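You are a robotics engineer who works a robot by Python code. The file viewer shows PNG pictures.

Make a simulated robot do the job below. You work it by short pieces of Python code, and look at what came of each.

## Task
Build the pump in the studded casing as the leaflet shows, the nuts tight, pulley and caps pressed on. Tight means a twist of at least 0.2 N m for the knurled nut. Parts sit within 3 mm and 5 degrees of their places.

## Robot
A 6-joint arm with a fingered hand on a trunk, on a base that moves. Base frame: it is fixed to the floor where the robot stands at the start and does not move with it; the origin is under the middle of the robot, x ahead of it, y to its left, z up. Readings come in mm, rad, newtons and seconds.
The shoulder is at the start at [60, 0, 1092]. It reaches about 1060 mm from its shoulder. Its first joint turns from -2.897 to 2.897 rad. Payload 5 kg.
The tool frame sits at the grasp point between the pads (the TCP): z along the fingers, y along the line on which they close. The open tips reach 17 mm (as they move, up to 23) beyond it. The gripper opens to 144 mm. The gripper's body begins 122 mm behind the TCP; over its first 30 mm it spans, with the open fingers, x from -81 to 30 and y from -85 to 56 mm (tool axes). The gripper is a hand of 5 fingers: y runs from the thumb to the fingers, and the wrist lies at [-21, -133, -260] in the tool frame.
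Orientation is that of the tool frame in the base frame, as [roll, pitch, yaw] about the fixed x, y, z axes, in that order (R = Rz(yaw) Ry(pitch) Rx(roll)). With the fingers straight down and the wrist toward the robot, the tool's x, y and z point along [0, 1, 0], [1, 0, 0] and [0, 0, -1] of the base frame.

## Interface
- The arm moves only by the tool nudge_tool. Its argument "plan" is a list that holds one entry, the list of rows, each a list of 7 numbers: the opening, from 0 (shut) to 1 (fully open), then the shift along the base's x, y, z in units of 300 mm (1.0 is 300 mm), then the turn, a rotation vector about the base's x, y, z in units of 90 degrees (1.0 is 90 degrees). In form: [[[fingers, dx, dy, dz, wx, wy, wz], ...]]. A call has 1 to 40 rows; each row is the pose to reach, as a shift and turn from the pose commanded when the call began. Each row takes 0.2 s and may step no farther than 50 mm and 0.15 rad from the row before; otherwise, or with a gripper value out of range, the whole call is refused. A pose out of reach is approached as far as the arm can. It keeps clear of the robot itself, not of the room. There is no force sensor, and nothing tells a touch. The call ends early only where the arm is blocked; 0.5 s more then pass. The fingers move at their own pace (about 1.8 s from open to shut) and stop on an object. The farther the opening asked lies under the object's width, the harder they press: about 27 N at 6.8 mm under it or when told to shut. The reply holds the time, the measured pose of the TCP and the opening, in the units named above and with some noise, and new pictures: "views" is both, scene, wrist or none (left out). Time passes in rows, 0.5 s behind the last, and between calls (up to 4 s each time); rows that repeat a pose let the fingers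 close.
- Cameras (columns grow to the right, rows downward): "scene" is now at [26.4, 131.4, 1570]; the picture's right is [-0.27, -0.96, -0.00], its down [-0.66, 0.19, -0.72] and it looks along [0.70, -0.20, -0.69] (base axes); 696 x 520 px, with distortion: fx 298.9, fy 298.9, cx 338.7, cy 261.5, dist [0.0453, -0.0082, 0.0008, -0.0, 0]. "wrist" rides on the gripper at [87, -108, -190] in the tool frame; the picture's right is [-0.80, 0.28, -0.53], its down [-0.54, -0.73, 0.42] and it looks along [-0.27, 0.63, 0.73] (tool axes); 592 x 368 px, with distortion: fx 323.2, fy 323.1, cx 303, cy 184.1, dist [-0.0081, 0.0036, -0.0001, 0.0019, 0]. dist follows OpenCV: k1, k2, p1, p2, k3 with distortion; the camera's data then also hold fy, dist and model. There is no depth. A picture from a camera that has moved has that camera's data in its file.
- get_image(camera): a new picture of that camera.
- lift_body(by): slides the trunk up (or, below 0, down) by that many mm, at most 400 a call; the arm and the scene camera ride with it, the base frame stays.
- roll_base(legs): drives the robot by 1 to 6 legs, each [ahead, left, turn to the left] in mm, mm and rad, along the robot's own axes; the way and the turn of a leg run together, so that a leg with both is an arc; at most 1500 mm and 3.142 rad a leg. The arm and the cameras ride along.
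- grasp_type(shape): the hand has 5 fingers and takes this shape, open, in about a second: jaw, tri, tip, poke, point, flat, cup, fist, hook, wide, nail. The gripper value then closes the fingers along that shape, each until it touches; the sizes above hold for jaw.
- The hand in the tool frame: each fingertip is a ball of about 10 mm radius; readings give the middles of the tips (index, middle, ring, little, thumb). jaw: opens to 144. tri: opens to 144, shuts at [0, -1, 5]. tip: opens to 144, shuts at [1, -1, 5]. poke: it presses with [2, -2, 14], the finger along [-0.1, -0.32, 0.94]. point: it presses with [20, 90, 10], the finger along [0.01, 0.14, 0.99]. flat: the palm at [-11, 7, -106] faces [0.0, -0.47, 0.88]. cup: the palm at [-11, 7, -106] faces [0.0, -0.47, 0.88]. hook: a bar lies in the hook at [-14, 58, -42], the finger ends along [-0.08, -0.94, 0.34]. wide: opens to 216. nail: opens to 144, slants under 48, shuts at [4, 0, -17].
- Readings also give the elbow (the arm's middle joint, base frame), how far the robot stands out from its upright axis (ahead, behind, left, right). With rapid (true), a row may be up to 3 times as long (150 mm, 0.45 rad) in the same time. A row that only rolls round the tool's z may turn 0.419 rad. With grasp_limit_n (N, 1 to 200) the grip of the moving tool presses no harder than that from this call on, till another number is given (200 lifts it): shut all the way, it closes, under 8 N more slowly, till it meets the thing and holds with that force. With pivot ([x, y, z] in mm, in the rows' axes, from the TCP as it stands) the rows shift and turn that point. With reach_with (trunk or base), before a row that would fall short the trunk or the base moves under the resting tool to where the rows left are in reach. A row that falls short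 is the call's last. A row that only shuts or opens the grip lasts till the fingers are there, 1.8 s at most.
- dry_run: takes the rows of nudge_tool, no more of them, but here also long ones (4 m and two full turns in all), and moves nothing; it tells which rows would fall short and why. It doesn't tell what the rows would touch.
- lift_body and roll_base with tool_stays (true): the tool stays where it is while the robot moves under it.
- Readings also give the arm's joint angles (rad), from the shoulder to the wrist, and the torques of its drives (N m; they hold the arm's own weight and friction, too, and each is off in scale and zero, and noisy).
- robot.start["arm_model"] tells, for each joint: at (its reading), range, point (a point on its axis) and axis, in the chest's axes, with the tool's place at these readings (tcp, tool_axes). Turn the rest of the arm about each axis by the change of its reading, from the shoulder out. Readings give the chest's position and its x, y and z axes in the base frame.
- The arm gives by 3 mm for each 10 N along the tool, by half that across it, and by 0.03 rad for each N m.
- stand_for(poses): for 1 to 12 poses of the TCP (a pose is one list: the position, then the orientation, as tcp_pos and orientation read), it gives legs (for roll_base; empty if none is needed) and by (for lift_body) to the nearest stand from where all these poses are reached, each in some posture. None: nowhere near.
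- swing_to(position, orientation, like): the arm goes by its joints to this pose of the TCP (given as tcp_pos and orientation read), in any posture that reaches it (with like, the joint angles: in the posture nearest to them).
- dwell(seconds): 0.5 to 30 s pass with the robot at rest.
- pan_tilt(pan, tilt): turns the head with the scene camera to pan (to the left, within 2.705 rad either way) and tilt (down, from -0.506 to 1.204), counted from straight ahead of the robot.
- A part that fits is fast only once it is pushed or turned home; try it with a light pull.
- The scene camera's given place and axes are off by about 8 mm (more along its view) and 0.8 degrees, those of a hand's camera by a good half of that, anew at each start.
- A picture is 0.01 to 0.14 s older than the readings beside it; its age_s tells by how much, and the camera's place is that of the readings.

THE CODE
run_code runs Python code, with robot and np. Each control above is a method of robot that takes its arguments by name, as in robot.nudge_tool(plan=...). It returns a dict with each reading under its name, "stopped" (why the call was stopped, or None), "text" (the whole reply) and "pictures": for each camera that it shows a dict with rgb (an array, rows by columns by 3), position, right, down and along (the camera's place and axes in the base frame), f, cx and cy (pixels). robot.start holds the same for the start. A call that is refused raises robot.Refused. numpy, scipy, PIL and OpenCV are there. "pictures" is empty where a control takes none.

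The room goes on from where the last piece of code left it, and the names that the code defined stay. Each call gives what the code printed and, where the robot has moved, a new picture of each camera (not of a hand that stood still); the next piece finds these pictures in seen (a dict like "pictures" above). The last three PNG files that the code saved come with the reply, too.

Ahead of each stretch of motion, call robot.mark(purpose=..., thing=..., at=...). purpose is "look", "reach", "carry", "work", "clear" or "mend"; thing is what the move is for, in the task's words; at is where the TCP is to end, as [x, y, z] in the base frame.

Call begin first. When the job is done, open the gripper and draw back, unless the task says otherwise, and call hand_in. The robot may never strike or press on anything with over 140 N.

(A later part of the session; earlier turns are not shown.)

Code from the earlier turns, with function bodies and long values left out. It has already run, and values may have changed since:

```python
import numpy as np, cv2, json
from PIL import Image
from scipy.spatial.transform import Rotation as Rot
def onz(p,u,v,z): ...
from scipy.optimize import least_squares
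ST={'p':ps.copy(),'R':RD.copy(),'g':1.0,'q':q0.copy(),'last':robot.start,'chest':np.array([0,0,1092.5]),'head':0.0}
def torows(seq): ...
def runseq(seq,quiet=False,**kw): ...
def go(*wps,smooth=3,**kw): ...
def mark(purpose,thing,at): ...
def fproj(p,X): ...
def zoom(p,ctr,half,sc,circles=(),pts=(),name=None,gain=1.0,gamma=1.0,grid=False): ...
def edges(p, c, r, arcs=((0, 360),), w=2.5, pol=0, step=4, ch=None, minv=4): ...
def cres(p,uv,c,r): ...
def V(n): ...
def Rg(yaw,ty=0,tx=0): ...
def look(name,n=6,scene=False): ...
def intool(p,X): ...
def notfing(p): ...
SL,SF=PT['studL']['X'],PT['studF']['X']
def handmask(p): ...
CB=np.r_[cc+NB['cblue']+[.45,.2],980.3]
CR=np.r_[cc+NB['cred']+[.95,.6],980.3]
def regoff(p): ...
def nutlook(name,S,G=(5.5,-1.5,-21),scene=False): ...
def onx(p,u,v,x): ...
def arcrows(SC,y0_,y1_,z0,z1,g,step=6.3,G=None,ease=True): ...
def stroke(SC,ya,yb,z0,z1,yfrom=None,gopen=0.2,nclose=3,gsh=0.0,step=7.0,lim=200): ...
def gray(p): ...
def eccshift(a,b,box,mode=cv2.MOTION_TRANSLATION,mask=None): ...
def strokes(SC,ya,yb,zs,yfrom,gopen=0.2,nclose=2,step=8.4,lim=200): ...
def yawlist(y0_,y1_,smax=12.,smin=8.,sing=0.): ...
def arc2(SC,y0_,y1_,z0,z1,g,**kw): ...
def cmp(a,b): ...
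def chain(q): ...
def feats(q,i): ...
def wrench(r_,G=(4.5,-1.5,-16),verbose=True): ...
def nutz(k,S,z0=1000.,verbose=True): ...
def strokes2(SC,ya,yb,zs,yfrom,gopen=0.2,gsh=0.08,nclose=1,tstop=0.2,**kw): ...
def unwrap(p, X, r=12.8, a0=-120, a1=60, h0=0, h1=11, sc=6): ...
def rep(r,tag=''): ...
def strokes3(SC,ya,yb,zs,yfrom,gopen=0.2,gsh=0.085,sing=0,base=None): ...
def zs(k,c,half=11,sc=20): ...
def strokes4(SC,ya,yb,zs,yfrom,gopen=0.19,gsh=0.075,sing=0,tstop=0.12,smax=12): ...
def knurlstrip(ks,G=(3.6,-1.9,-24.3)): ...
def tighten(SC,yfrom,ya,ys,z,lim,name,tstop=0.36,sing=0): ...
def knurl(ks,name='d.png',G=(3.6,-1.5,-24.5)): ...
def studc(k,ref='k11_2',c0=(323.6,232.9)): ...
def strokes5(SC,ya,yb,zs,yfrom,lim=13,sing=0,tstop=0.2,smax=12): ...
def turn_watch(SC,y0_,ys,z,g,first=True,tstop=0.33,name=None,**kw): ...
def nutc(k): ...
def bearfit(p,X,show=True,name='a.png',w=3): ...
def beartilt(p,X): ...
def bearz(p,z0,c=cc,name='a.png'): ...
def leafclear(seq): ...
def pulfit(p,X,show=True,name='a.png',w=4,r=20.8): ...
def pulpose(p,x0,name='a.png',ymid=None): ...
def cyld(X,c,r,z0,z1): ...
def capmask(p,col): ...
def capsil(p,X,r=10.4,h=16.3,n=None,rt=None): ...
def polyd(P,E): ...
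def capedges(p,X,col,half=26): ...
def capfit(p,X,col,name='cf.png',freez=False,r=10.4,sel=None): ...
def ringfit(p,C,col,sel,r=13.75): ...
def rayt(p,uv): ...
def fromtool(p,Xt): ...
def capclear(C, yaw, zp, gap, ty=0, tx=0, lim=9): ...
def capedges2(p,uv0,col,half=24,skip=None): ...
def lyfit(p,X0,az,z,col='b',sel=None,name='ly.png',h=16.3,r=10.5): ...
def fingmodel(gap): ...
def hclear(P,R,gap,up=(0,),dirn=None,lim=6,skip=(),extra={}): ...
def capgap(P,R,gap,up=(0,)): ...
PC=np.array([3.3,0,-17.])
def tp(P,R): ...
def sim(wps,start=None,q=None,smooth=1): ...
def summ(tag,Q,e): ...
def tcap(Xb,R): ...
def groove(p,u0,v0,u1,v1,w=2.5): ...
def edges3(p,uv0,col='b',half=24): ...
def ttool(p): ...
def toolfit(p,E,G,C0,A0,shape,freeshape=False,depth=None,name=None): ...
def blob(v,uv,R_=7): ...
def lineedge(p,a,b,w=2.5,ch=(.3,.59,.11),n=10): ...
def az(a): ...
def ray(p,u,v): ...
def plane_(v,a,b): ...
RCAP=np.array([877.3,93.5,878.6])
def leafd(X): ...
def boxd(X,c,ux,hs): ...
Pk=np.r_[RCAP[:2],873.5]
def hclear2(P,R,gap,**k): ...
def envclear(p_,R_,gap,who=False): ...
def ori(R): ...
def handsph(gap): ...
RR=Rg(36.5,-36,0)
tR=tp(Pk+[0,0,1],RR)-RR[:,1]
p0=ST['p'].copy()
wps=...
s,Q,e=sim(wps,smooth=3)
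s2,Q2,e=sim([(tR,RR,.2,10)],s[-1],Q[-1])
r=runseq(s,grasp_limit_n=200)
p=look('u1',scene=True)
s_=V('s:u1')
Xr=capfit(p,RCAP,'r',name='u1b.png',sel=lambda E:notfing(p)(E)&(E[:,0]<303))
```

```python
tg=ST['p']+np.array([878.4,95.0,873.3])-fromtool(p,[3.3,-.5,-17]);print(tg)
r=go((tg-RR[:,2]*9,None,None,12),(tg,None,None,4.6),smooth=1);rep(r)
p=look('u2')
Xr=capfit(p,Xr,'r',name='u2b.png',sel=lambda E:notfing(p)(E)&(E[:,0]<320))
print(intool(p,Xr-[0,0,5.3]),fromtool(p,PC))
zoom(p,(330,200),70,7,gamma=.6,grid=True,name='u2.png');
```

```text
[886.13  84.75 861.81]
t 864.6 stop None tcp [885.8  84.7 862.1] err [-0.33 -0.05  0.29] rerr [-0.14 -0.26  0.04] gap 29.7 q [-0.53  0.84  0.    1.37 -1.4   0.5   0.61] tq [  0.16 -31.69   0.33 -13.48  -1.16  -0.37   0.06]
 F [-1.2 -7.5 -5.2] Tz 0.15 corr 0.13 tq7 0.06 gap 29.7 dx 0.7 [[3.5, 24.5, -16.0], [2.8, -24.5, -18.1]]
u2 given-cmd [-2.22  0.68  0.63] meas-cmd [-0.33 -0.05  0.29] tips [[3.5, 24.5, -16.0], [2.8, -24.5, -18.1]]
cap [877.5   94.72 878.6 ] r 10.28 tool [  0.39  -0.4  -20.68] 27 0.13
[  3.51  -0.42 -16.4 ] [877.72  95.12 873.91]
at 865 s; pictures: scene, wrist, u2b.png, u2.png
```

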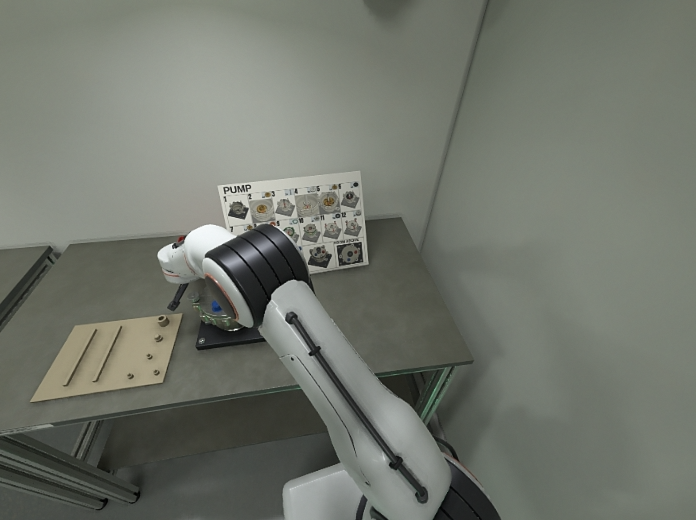

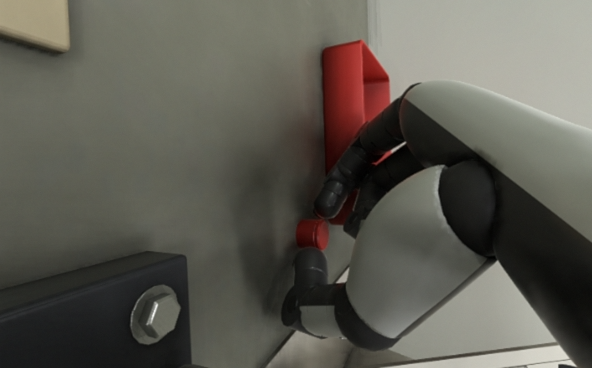

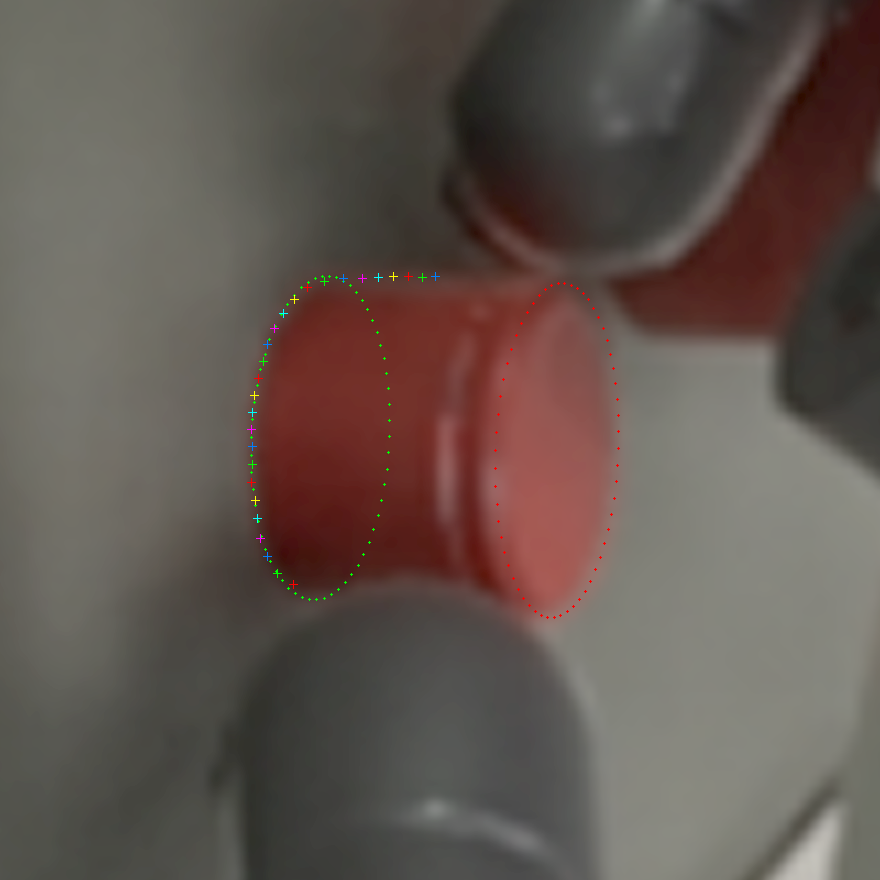

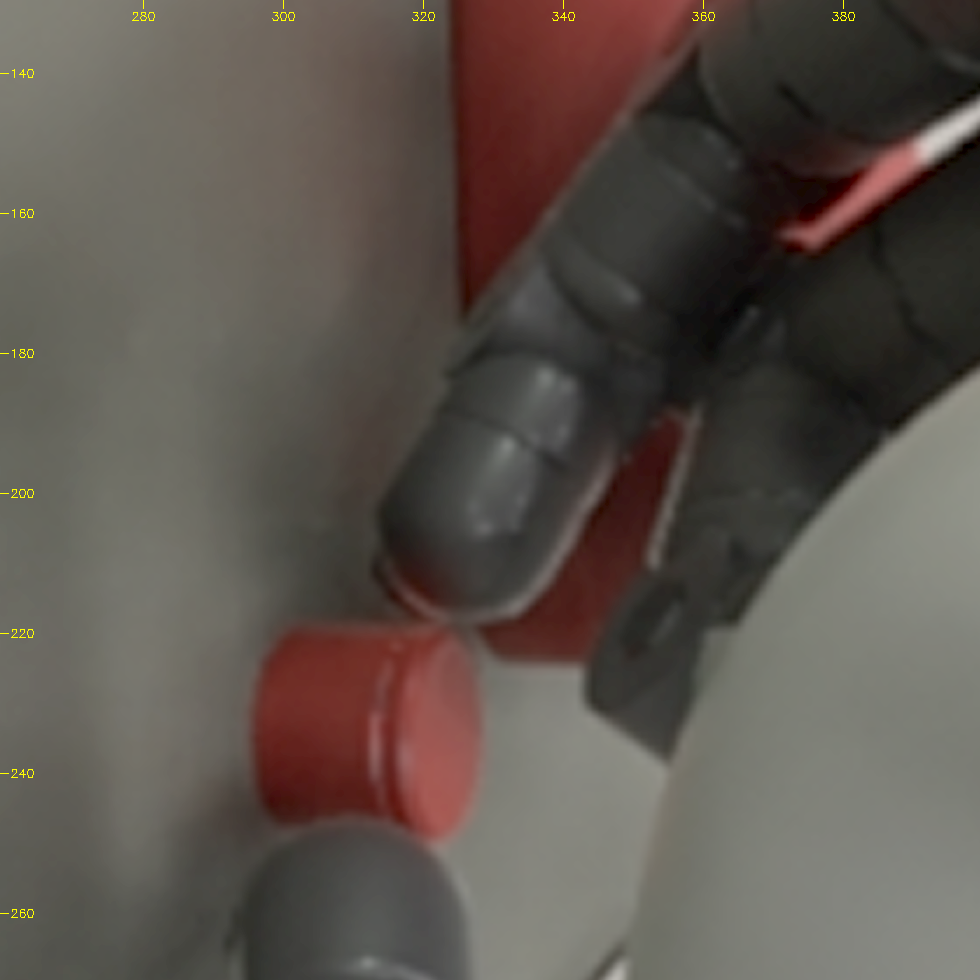

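```python
tg=ST['p']-[0,0,1.2]
r=runseq([(tg,RR,.2)]+[(tg,RR,0)]*5,grasp_limit_n=7);rep(r)
mark('carry','red cap',tp([*CR[:2],999],Rg(32,-32)))
r=go((tg+[0,0,5],None,None,2.6),(tg+[0,0,5]-RR[:,2]*30,None,None,8),smooth=1);rep(r)
p=look('u3')
a=zoom(V('w:u2'),(313,234),24,18,gamma=.55,gain=1.4,grid=True);b=zoom(V('w:u3'),(313,234),24,18,gamma=.55,gain=1.4,grid=True)
Image.fromarray(np.hstack([a,b])).save('u3.png')
```

```text
t 866.4 stop None tcp [886.4  85.7 860.1] err [ 0.27  0.95 -0.51] rerr [ 0.   -0.26  0.05] gap 16.8 q [-0.53  0.84  0.    1.37 -1.4   0.5   0.61] tq [  0.65 -30.66   0.12 -12.92  -1.11  -0.34   0.07]
 F [-0.8 -6.9 -3.5] Tz 0.16 corr 0.15 tq7 0.07 gap 16.8 dx -0.3 [[3.6, 17.1, -16.1], [3.9, -21.1, -17.8]]
t 868.0 stop None tcp [874.6  98.9 889.8] err [-1.04 -0.02 -0.08] rerr [-0.14 -0.26  0.04] gap 16.4 q [-0.56  0.79  0.    1.38 -1.33  0.55  0.53] tq [  0.15 -31.46   0.17 -13.97  -1.29  -0.62   0.08]
 F [-1.2 -6.9 -4.8] Tz 0.17 corr 0.14 tq7 0.08 gap 16.4 dx -0.3 [[3.6, 17.1, -16.1], [3.9, -21.1, -17.8]]
u3 given-cmd [-1.14  0.64  0.05] meas-cmd [-1.04 -0.02 -0.08] tips [[3.6, 17.1, -16.1], [3.9, -21.1, -17.8]]
at 868 s; pictures: scene, wrist, u3.png
```

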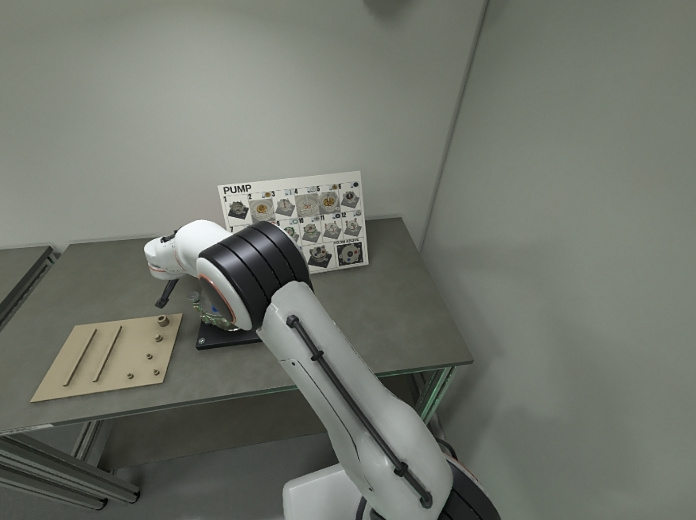

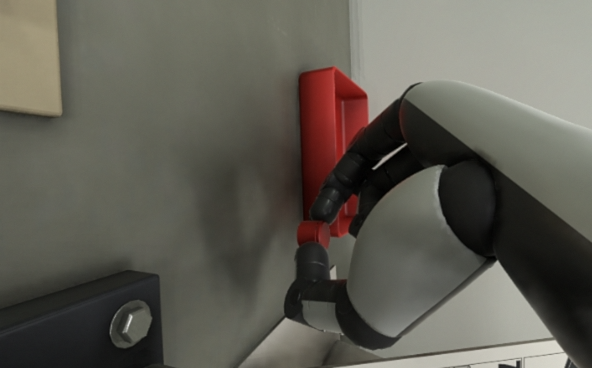

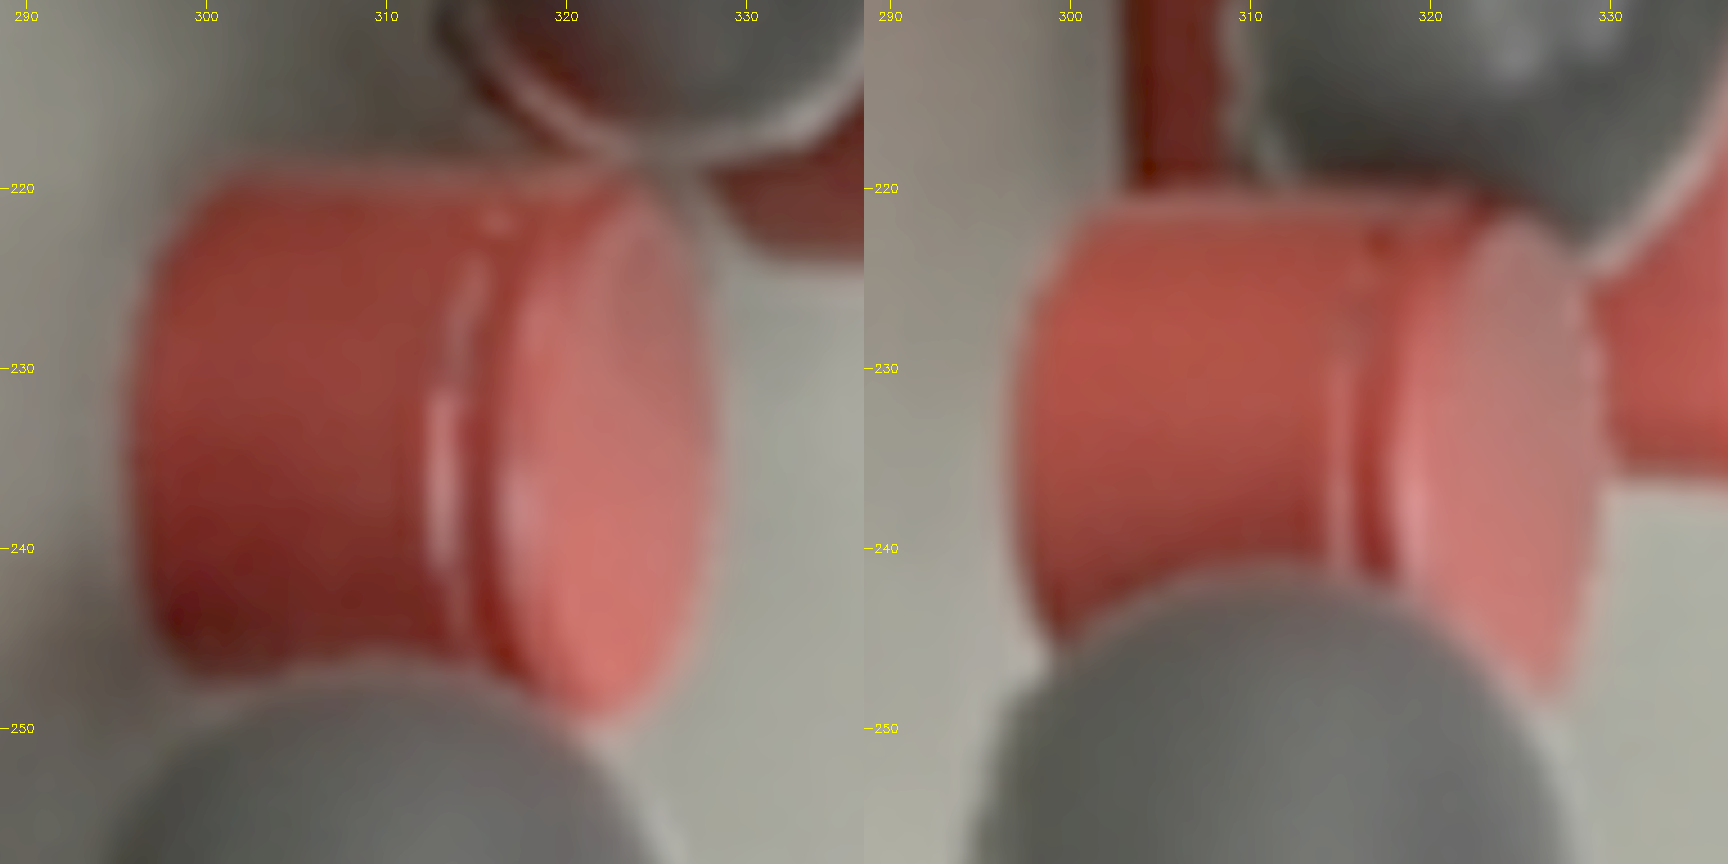

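```python
for n in ('p11','p12','p13','r1','r4','r2'):
    v=V('w:'+n);nf=notfing(v)
    try:
        c_,E=ringfit(v,CR,'r',lambda uv:(np.linalg.norm(uv-fproj(v,CR+[0,0,11]),axis=1)>10)&nf(uv));b_,E=ringfit(v,CB,'b',lambda uv:np.linalg.norm(uv-fproj(v,CB+[0,0,12]),axis=1)>11);print(n,'red-blue',(c_-b_).round(2),'stored',(CR-CB).round(2))
    except Exception as e: print(n,e)
CBT=np.array([9.0,-1.3,-8.4]);ART=np.array([.588,0,.809])
RP=Rg(32,-31.5)
def tred(Xb,R): return np.array(Xb,float)-R@CBT
for z in (995,988): print(z,hclear2(tred([*CR[:2],z],RP)+RP@PC,RP,20,up=(0,5,10,20,30),dirn=(0,0,1),lim=8,skip=('nr',)))
p0=ST['p'].copy()
wps=[(p0-RR[:,2]*70,None,None,30),(np.array([790,85,1045.]),Rg(35,-34),None,42),(np.array([700,5,1052.]),RP,None,42),(tred([*CR[:2],1030],RP),RP,None,25),(tred([*CR[:2],997],RP),RP,None,9)]
s,Q,e=sim(wps,smooth=3);summ('red',Q,e)
for p_,R_,g_ in s: print(p_.round(),envclear(p_,R_,16),end='; ')
```

```text
ring [671.94   7.   980.3 ] r 13.79 51 fixed r [671.91   6.99] tool [-18.06 -37.11  38.48]
ring [632.82  68.76 980.3 ] r 13.74 51 fixed r [632.83  68.76] tool [45.49 -0.97 38.57]
p11 red-blue [ 39.12 -61.76   0.  ] stored [ 39.56 -61.72   0.  ]
ring [670.08   5.58 980.3 ] r 13.61 54 fixed r [670.23   5.66] tool [-16.88 -42.22  26.23]
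ring [631.22  66.57 980.3 ] r 13.61 54 fixed r [631.31  66.66] tool [46.17 -6.8  26.78]
p12 red-blue [ 38.87 -60.99   0.  ] stored [ 39.56 -61.72   0.  ]
ring [672.66   7.4  980.3 ] r 13.7 46 fixed r [672.71   7.4 ] tool [-21.26 -28.31  65.7 ]
ring [633.57  69.32 980.3 ] r 13.73 47 fixed r [633.58  69.33] tool [42.35  7.95 65.79]
p13 red-blue [ 39.09 -61.92   0.  ] stored [ 39.56 -61.72   0.  ]
r1 OpenCV(4.12.0) /io/opencv/modules/calib3d/src/undistort.dispatch.cpp:347: error: (-215:Assertion failed) CV_IS_MAT(_src) && CV_IS_MAT(_dst) && (_src->rows == 1 || _src->cols == 1) && (_dst->rows == 1 || _dst->cols == 1) && _src->cols + _src->rows - 1 == _dst->rows + _dst->cols - 1 && (CV_MAT_TYPE(_src->type) == CV_32FC2 || CV_MAT_TYPE(_src->type) == CV_64FC2) && (CV_MAT_TYPE(_dst->type) == CV_32FC2 || CV_MAT_TYPE(_dst->type) == CV_64FC2) in function 'cvUndistortPointsInternal'

ring [675.44   3.01 980.3 ] r 14.0 1 fixed r [675.35   3.25] tool [ 1.99 52.39 35.23]
ring [633.06  67.33 980.3 ] r 13.7 52 fixed r [633.1  67.3] tool [ 23.3  -21.42  40.61]
r4 red-blue [ 42.38 -64.31   0.  ] stored [ 39.56 -61.72   0.  ]
r2 OpenCV(4.12.0) /io/opencv/modules/calib3d/src/undistort.dispatch.cpp:347: error: (-215:Assertion failed) CV_IS_MAT(_src) && CV_IS_MAT(_dst) && (_src->rows == 1 || _src->cols == 1) && (_dst->rows == 1 || _dst->cols == 1) && _src->cols + _src->rows - 1 == _dst->rows + _dst->cols - 1 && (CV_MAT_TYPE(_src->type) == CV_32FC2 || CV_MAT_TYPE(_src->type) == CV_64FC2) && (CV_MAT_TYPE(_dst->type) == CV_32FC2 || CV_MAT_TYPE(_dst->type) == CV_64FC2) in function 'cvUndistortPointsInternal'

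995 {'Ipul': 4.8, 'body': 36.1}
988 {'TF': 4.6, 'Ipul': 4.8, 'IB': 5.5, 'Icov': 6.8, 'body': 30.3}
red n 17 err 0.0 qend [-0.57  0.11  0.    2.09 -1.28  0.57  0.61] min|q6| 0.55 maxdq 0.13 q5 -1.33 -1.08 q7 0.26 0.61
[873. 103. 896.] [38. 34. 26.]; [867. 110. 909.] [47. 47. 32.]; [859. 121. 928.] [62. 67. 32.]; [847. 123. 951.] [75. 91. 36.]; [831. 116. 979.] [ 84. 122.  36.]; [ 810.  101. 1012.] [ 92. 159.  43.]; [ 787.   81. 1035.] [101. 190.  48.]; [ 760.   58. 1047.] [117. 216.  38.]; [ 730.   32. 1050.] [133. 237.  34.]; [ 707.   13. 1047.] [145. 251.  32.]; [ 690.    1. 1040.] [154. 258.  24.]; [ 684.   -1. 1029.] [154. 256.  15.]; [ 680.   -2. 1019.] [152. 253.   8.]; [ 680.   -2. 1011.] [148. 248.   5.]; [ 680.   -2. 1003.] [144. 243.   4.]; [680.  -2. 997.] [142. 240.   4.]; [680.  -2. 995.] [140. 239.   4.];
at 868 s; pictures: none, as the robot has not moved
```

```python
CRn=np.array([672.6,7.2,980.3])
wps[-2]=(tred([*CRn[:2],1030],RP),RP,None,25);wps[-1]=(tred([*CRn[:2],997],RP),RP,None,9)
r=go(*wps);rep(r)
p=look('u4')
cb_=fromtool(p,CBT);print('cap bottom kin',cb_)
zoom(p,(305,236),40,11,circles=[(CRn,13.75),(CRn+[0,0,11],7),(cb_,10.3)],gamma=.6,grid=True,name='u4.png');
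```

```text
t 871.6 stop None tcp [678.5  -1.9 994.7] err [-1.59  0.44  0.16] rerr [-0.16  0.34 -0.02] gap 15.7 q [-0.58  0.11  0.    2.09 -1.27  0.57  0.59] tq [  0.44 -19.49   0.26 -13.18  -1.5   -0.88   0.07]
 F [-1.2 -4.8 -3.3] Tz 0.12 corr 0.10 tq7 0.07 gap 15.7 dx -0.3 [[3.6, 17.1, -16.1], [3.9, -21.1, -17.8]]
u4 given-cmd [-1.55  0.55  0.33] meas-cmd [-1.59  0.44  0.16] tips [[3.6, 17.1, -16.1], [3.9, -21.1, -17.8]]
cap bottom kin [671.42   7.57 997.19]
at 872 s; pictures: scene, wrist, u4.png
```

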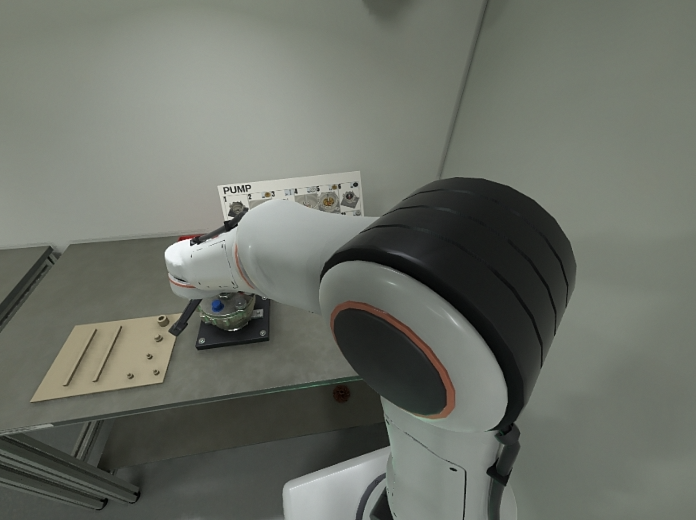

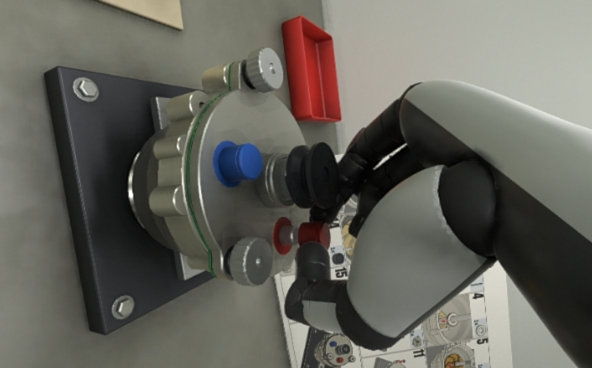

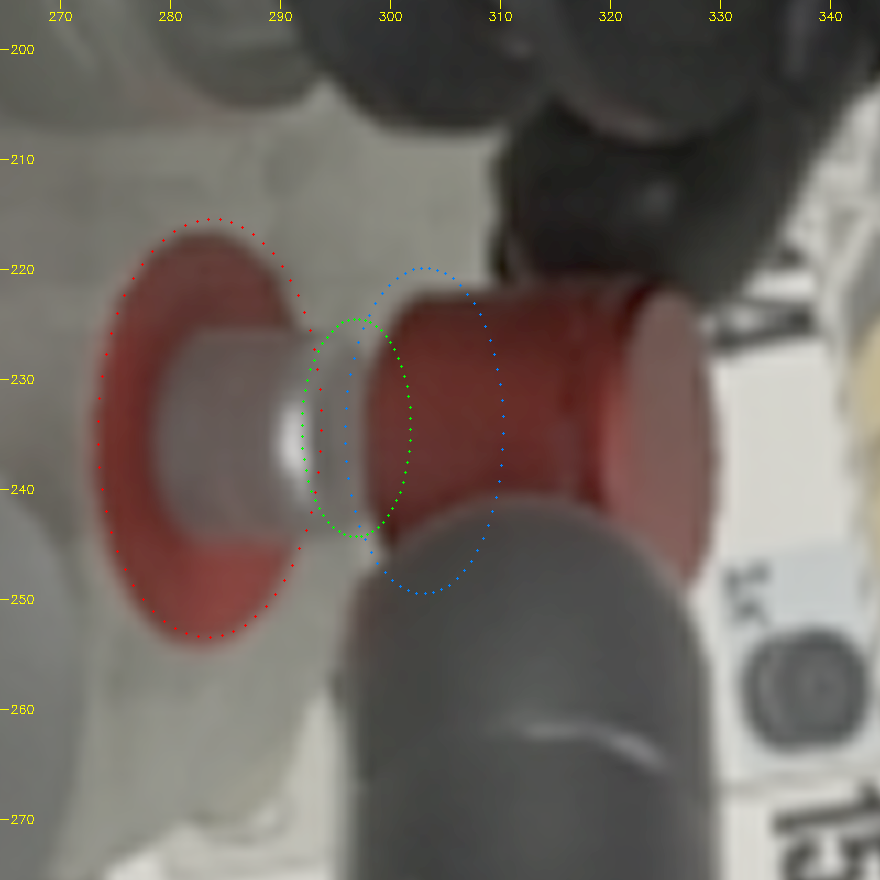

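```python
Rr,Er=ringfit(p,CRn,'r',lambda uv:(uv[:,0]<288.5)|(uv[:,1]<223)&(uv[:,0]<295)|(uv[:,1]>247)&(uv[:,0]<295))
Rb,Eb=ringfit(p,CB,'b',lambda uv:uv[:,0]<227)
obs=[(Er,CB+[39.1,-61.8,0],13.75),(Eb,CB,13.75)]
Ep=edges(p,np.array([670.3,49.4,1023]),20.6,w=3,pol=1,ch=[.3,.59,.11],minv=8,step=5);Ep=Ep[(Ep[:,1]<160)&(Ep[:,0]>322)]
EL=edges(p,np.r_[SL[:2],998.7],12.6,w=3,pol=0,ch=[.3,.59,.11],minv=5,step=6)
EF=edges(p,np.r_[SF[:2],998.7],12.6,w=3,pol=0,ch=[.3,.59,.11],minv=3,step=6)
zoom(p,(270,165),(75,125),4,pts=list(Er)+list(Eb)+list(Ep)+list(EL)+list(EF),gamma=.6,name='u4b.png')
def f(y,ob): return np.concatenate([cres(p,E,np.array(c)+y[:3],r_) for E,c,r_ in ob])
for ob in (obs,obs+[(EL,np.r_[SL[:2],998.7],12.6),(EF,np.r_[SF[:2],998.7],12.6)]):
    s_=least_squares(f,[0,0,0],args=(ob,),loss='cauchy',f_scale=.3);print('shift',s_.x.round(2),'red at',(CB+[39.1,-61.8,0]+s_.x).round(2),np.median(abs(s_.fun)).round(2))
E=capedges(p,cb_+[0,0,16.3],'r');E=E[notfing(p)(E)&(E[:,0]>295)]
Eu=lineedge(p,(304,222),(309,221.7),ch=(1,0,-1),n=6);print(Eu.round(2))
El=lineedge(p,(297.8,230),(297.8,241),ch=(1,0,-1),n=8);print(El.round(2))
print('view az',np.degrees(np.arctan2(*(cb_-p['position'])[[1,0]])),'elev',np.degrees(np.arcsin(ray(p,303,236)[2])))
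```

```text
ring [671.56   6.91 980.3 ] r 13.58 52 fixed r [671.75   6.92] tool [17.26 -1.47  6.34]
ring [632.63  68.61 980.3 ] r 13.85 31 fixed r [632.51  68.65] tool [ 79.5   -1.79 -31.73]
shift [-0.78 -0.43 -0.08] red at [671.74   6.86 980.22] 0.13
shift [-0.56  0.51 -0.44] red at [671.96   7.8  979.86] 0.32
[[304.08 223.3 ]
 [305.05 222.84]
 [306.04 222.53]
 [307.1  223.47]
 [308.1  223.41]
 [309.04 222.4 ]]
[[298.35 230.  ]
 [298.   231.57]
 [297.5  233.14]
 [297.65 234.71]
 [297.4  236.29]
 [297.65 237.86]
 [297.7  239.43]
 [298.35 241.  ]]
view az -22.975520696079975 elev -29.36849515018259
at 872 s; pictures: u4b.png
```

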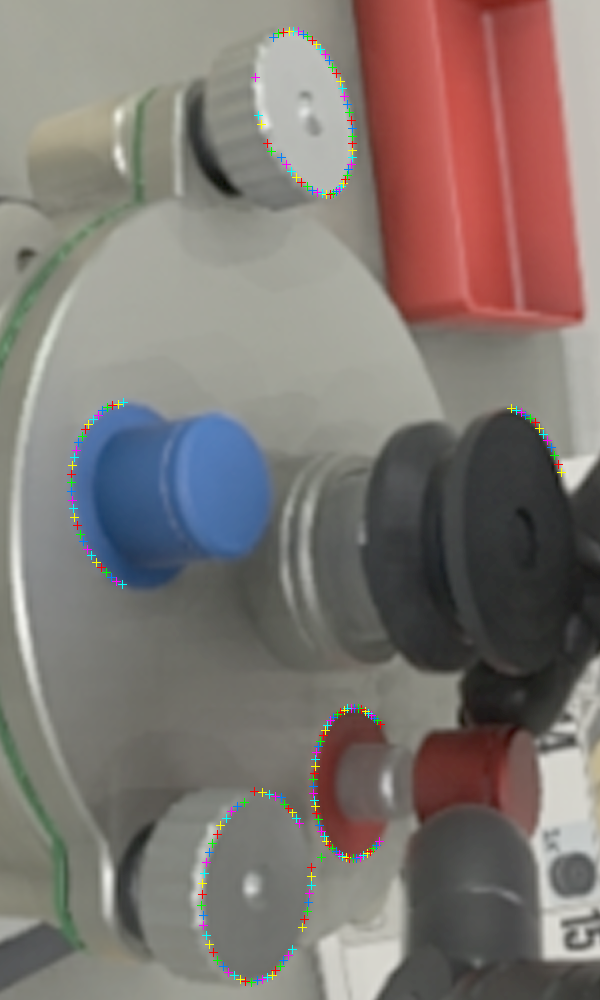

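```python
CBT=np.array([7.3,-1.5,-7.8])
Xb_=ST['p']+ST['R']@CBT
RP2=Rg(32,-32.5,-2.5)
tg=Xb_+[-0.1,1.1,-4.3]-RP2@CBT
r=go((tg,RP2,None,2.4),smooth=1);rep(r)
p=look('u5')
Rr,Er=ringfit(p,CRn,'r',lambda uv:(uv[:,0]<290)|(uv[:,1]<220)&(uv[:,0]<298)|(uv[:,1]>249)&(uv[:,0]<294))
cb_=fromtool(p,CBT);print('cap bottom kin',cb_,cb_-Rr)
zoom(p,(305,236),32,14,circles=[(Rr,13.75),(Rr+[0,0,11],7),(cb_,10.3)],gamma=.6,grid=True,name='u5.png');
```

```text
t 872.5 stop None tcp [678.5  -0.5 990. ] err [-1.62  0.72 -0.49] rerr [-0.15 -0.13  0.05] gap 15.7 q [-0.59  0.11  0.    2.13 -1.45  0.56  0.78] tq [ -0.11 -18.21   0.05 -13.01  -1.35  -0.13   0.09]
 F [-1.1 -7.1 -5.3] Tz 0.16 corr 0.14 tq7 0.09 gap 15.7 dx -0.3 [[3.6, 17.1, -16.1], [3.9, -21.1, -17.8]]
u5 given-cmd [-1.74  1.08  1.19] meas-cmd [-1.62  0.72 -0.49] tips [[3.6, 17.1, -16.1], [3.9, -21.1, -17.8]]
ring [669.91   7.89 980.3 ] r 13.48 48 fixed r [670.19   7.74] tool [15.52 -3.55  2.16]
cap bottom kin [672.     7.36 993.19] [ 2.09 -0.53 12.89]
at 872 s; pictures: scene, wrist, u5.png
```

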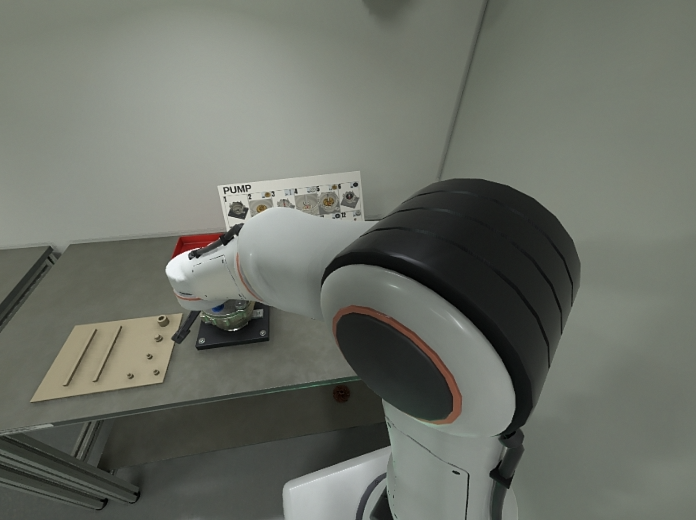

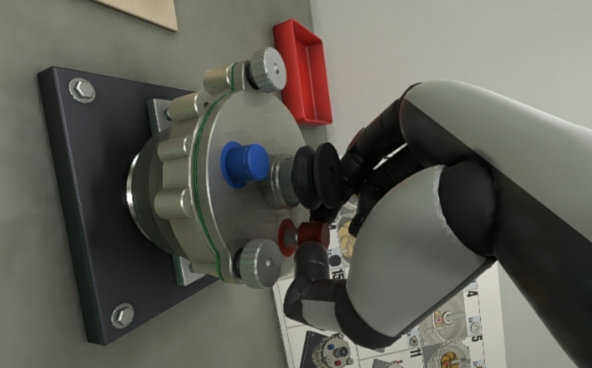

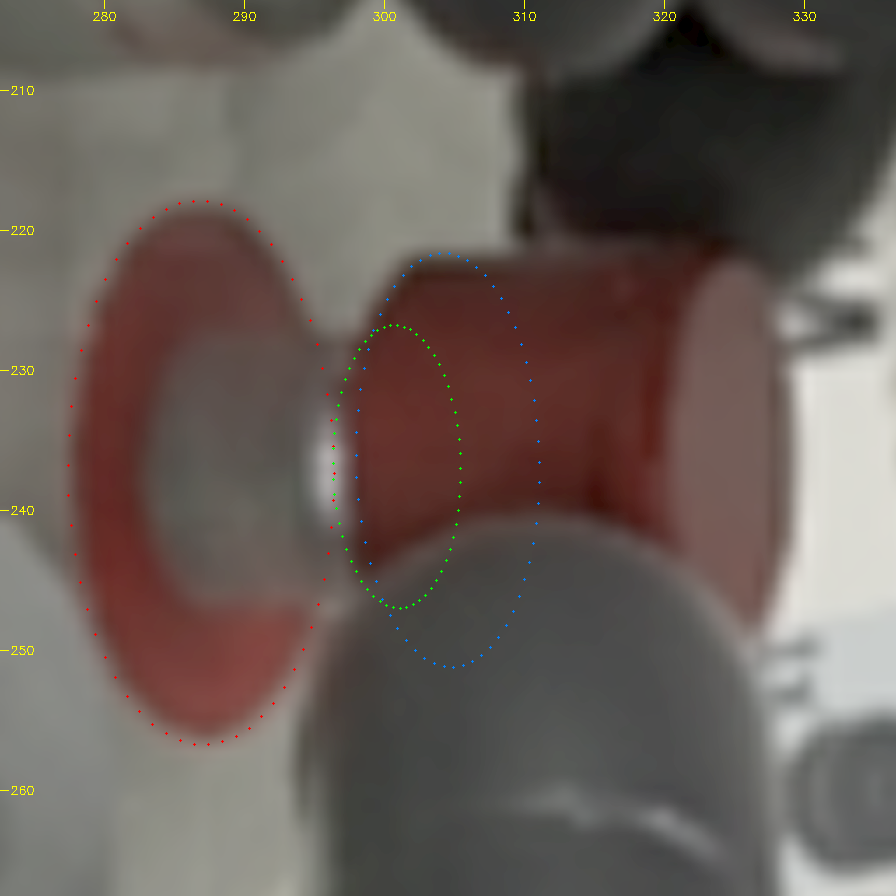

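```python
va,vb=V('w:u4'),V('w:u5')
feats_=[((87,89),881),((124,307),881),((57,68),877),((105,333),877),((46,70),862.3),((90,331),862.3),((270,68),999),((258,261),999),((183,29),868),((297,17),895),((338,121),895),((293,121),862.3),((250,162),996.6),((215,163),980.3),((275,235),980.3),((197,103),972),((165,190),945),((130,195),880)]
ga=cv2.cvtColor(va['rgb'],cv2.COLOR_RGB2GRAY);gb=cv2.cvtColor(vb['rgb'],cv2.COLOR_RGB2GRAY)
def relpose(va,vb,feats_):
    ga=cv2.cvtColor(va['rgb'],cv2.COLOR_RGB2GRAY).astype(np.float32);gb=cv2.cvtColor(vb['rgb'],cv2.COLOR_RGB2GRAY).astype(np.float32)
    gb=gb*ga.mean()/gb.mean()
    X=np.array([onz(va,*uv,z) for uv,z in feats_]);pa=np.array([uv for uv,z in feats_],np.float32);pb=fproj(vb,X).astype(np.float32)
    pb2,st,er=cv2.calcOpticalFlowPyrLK(ga.clip(0,255).astype(np.uint8),gb.clip(0,255).astype(np.uint8),pa,pb.copy(),winSize=(15,15),maxLevel=0,flags=cv2.OPTFLOW_USE_INITIAL_FLOW,criteria=(3,50,1e-3))
    c=np.array([672,7,992.])
    f=lambda y:(fproj(vb,Rot.from_rotvec(y[3:]).apply(X-c)+c+y[:3])-pb2).ravel()
    s_=least_squares(f,np.zeros(6),loss='cauchy',f_scale=.2,x_scale=[1,1,1,.005,.005,.005])
    J=s_.jac;print('world shift at nipple',s_.x[:3].round(2),'rot',np.degrees(s_.x[3:]).round(2),'sd',(np.sqrt(np.diag(np.linalg.inv(J.T@J)))*.2)[:3].round(2),'res',np.linalg.norm(s_.fun.reshape(-1,2),axis=1).round(1));return s_.x
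y=relpose(va,vb,feats_)
print('nipple in u5',np.array([671.74,6.86,991.4])+y[:3],'cap',cb_,'u4 cap',fromtool(va,CBT))
```

```text
world shift at nipple [-0.34  0.54 -0.73] rot [ 0.02  0.05 -0.04] sd [0.16 0.09 0.14] res [ 0.3  0.4  0.3  0.2  0.4  0.2  0.1  0.2  0.1  0.1  0.1 12.8  3.5  0.6  1.2  0.5  0.8  0.9]
nipple in u5 [671.4    7.4  990.67] cap [672.     7.36 993.19] u4 cap [672.18   5.97 997.56]
at 872 s; pictures: none, as the robot has not moved
```

```python
p0=ST['p'].copy();R=ST['R']
seq=[(p0+d,R,0) for d in ([-.2,0,-1.2],[-.6,.1,-2.4],[-.9,.2,-3.6],[-.9,.2,-4.8])]
r=runseq(seq);rep(r)
p=look('u6')
Rr,Er=ringfit(p,CRn,'r',lambda uv:(uv[:,0]<294)|(uv[:,1]<220)&(uv[:,0]<302))
cb_=fromtool(p,CBT);print('cap bottom kin',cb_,cb_-Rr)
zoom(p,(305,236),32,14,circles=[(Rr,13.75),(Rr+[0,0,11],7),(cb_,10.3)],gamma=.6,grid=True,name='u6.png');
```

```text
t 873.7 stop None tcp [677.8  -0.5 986.3] err [-1.42  0.52  0.61] rerr [-0.15 -0.13  0.05] gap 12.7 q [-0.59  0.11  0.    2.14 -1.46  0.56  0.81] tq [ -0.27 -17.9    0.16 -12.21  -1.28  -0.13   0.12]
 F [-0.3 -7.1 -4.5] Tz 0.17 corr 0.16 tq7 0.12 gap 12.7 dx -0.6 [[2.9, 15.9, -15.9], [3.5, -20.4, -18.0]]
u6 given-cmd [-1.88  0.92  2.57] meas-cmd [-1.42  0.52  0.61] tips [[2.9, 15.9, -15.9], [3.5, -20.4, -18.0]]
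ring [670.41   7.46 980.3 ] r 13.4 38 fixed r [670.92   7.3 ] tool [12.5  -2.49 -0.47]
cap bottom kin [671.14   7.41 989.31] [ 0.73 -0.05  9.01]
at 874 s; pictures: scene, wrist, u6.png
```

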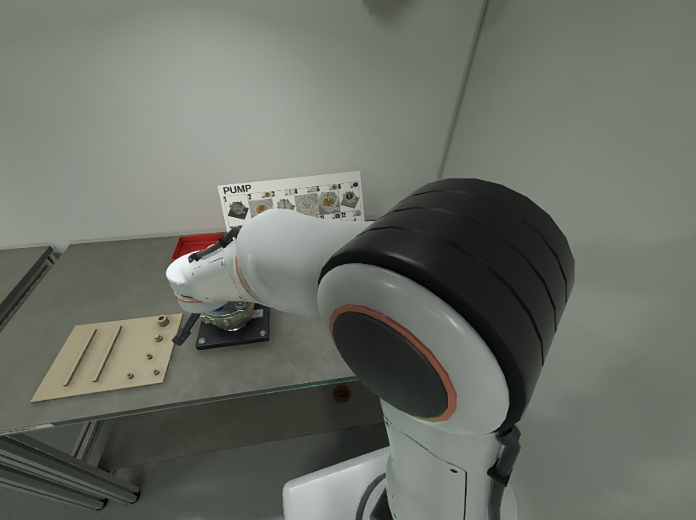

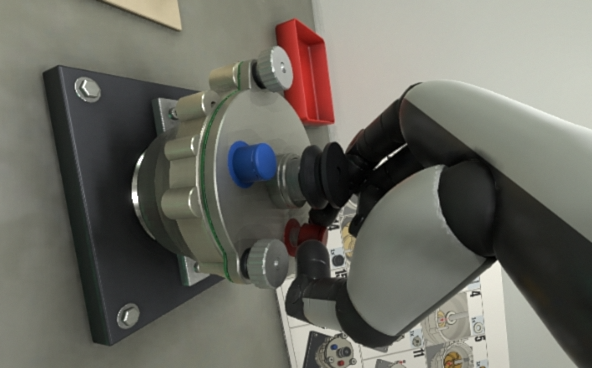

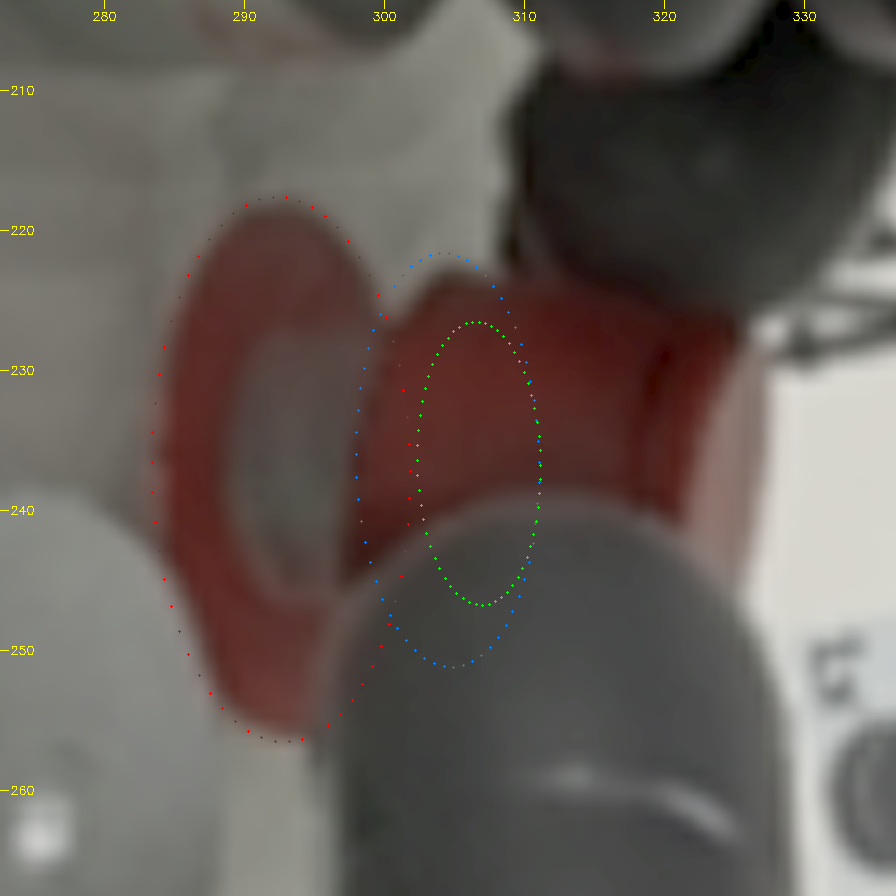

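```python
p0=ST['p'].copy()
r=runseq([(p0+[0,0,.5],R,.12),(p0+[0,0,.5],R,.17)],grasp_limit_n=3);rep(r)
p=look('u7')
Rr,Er=ringfit(p,CRn,'r',lambda uv:(uv[:,0]<292)|(uv[:,1]<220)&(uv[:,0]<300))
print(fromtool(p,[3.5,-1.5,-17]))
zoom(p,(305,236),32,14,circles=[(Rr,13.75),(Rr+[0,0,11],7)],gamma=.6,grid=True,name='u7.png');
```

```text
t 875.1 stop None tcp [678.2  -0.4 986. ] err [-1.02  0.62 -0.19] rerr [-0.29 -0.11  0.05] gap 24.3 q [-0.59  0.11  0.    2.14 -1.46  0.56  0.81] tq [  0.4  -18.81   0.32 -13.    -1.47  -0.1    0.1 ]
 F [-1.7 -6.  -4.5] Tz 0.19 corr 0.16 tq7 0.1 gap 24.3 dx 0.3 [[3.8, 22.9, -16.3], [3.5, -23.8, -18.4]]
u7 given-cmd [-1.54  1.09  1.78] meas-cmd [-1.02  0.62 -0.19] tips [[3.8, 22.9, -16.3], [3.5, -23.8, -18.4]]
ring [670.95   7.27 980.3 ] r 13.5 31 fixed r [671.27   7.12] tool [12.13 -2.42 -0.36]
[670.13   8.79 998.99]
at 875 s; pictures: scene, wrist, u7.png
```

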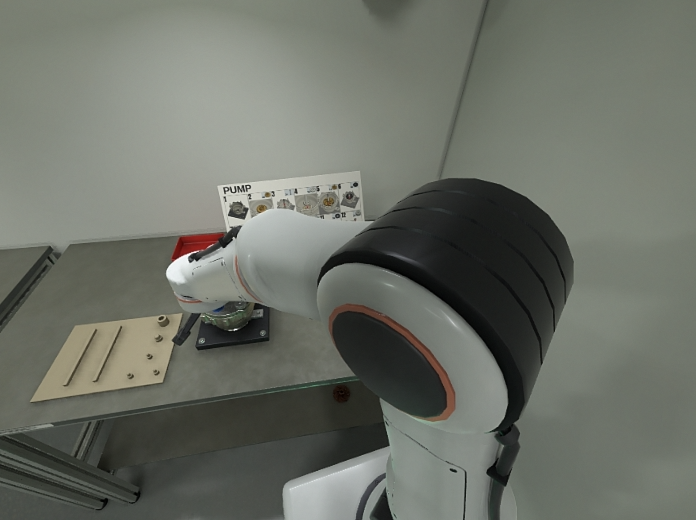

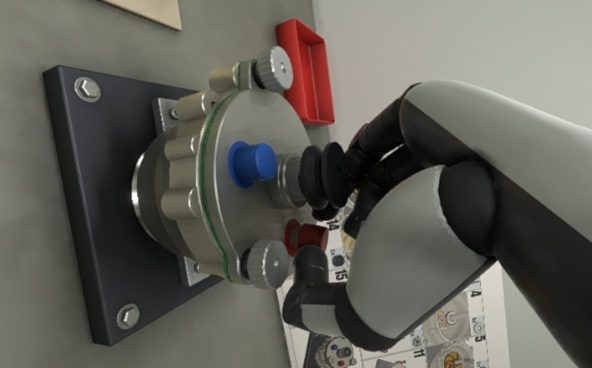

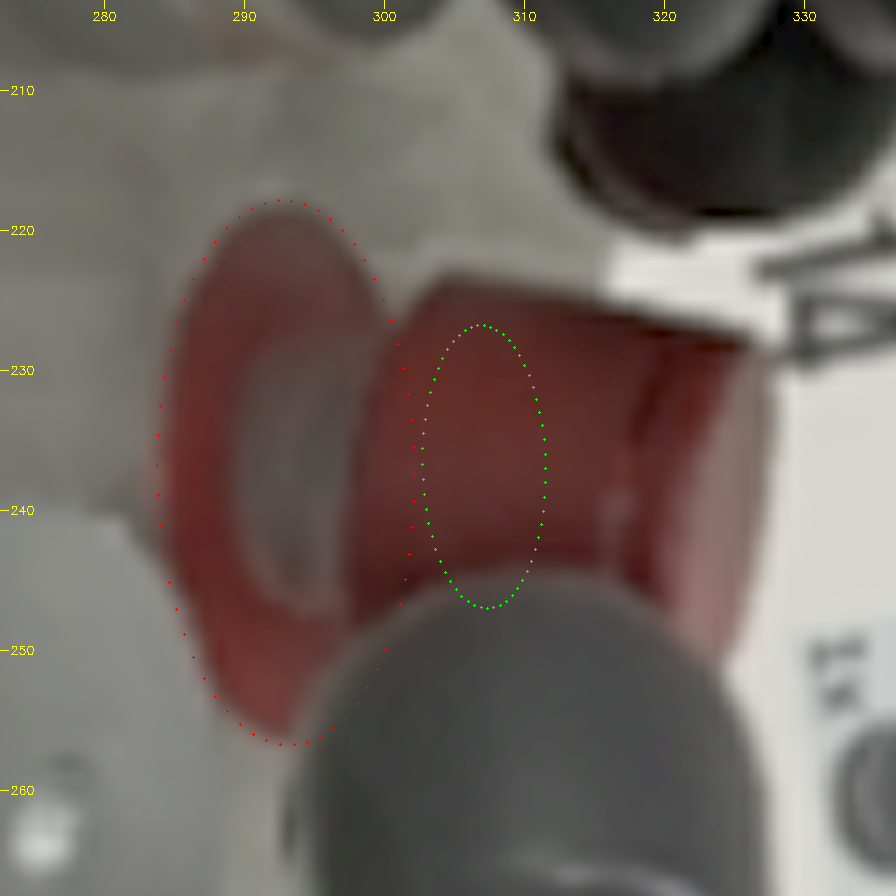

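```python
mark('mend','red cap',ST['p'])
p1=ST['p']+[2.6,-4.0,-.3]
r=runseq([(ST['p']*.5+p1*.5,R,.17),(p1,R,.17),(p1,R,.17),(p1,R,.17)]+[(p1,R,0)]*3,grasp_limit_n=3);rep(r)
p=look('u8')
print(fromtool(p,[3.5,-1.5,-17]))
Rr,Er=ringfit(p,CRn,'r',lambda uv:(uv[:,0]<289)|(uv[:,1]<217)&(uv[:,0]<297))
zoom(p,(305,236),32,14,circles=[(Rr,13.75),(Rr+[0,0,11],7)],gamma=.6,grid=True,name='u8.png');
```

```text
t 877.9 stop None tcp [681.6  -5.3 985.6] err [-0.22 -0.28 -0.29] rerr [-0.17 -0.09  0.02] gap 12.4 q [-0.58  0.12  0.    2.14 -1.47  0.55  0.81] tq [  0.4  -18.22   0.35 -12.07  -1.17  -0.07   0.1 ]
 F [-0.8 -7.1 -3.7] Tz 0.19 corr 0.17 tq7 0.1 gap 12.4 dx 0.9 [[4.4, 14.1, -15.8], [3.5, -18.2, -17.8]]
u8 given-cmd [ 0.04  2.4  -0.06] meas-cmd [-0.22 -0.28 -0.29] tips [[4.4, 14.1, -15.8], [3.5, -18.2, -17.8]]
[673.57   4.76 998.09]
ring [670.81   8.01 980.3 ] r 13.31 29 fixed r [671.39   7.74] tool [16.62 -2.9  -4.32]
at 878 s; pictures: scene, wrist, u8.png
```

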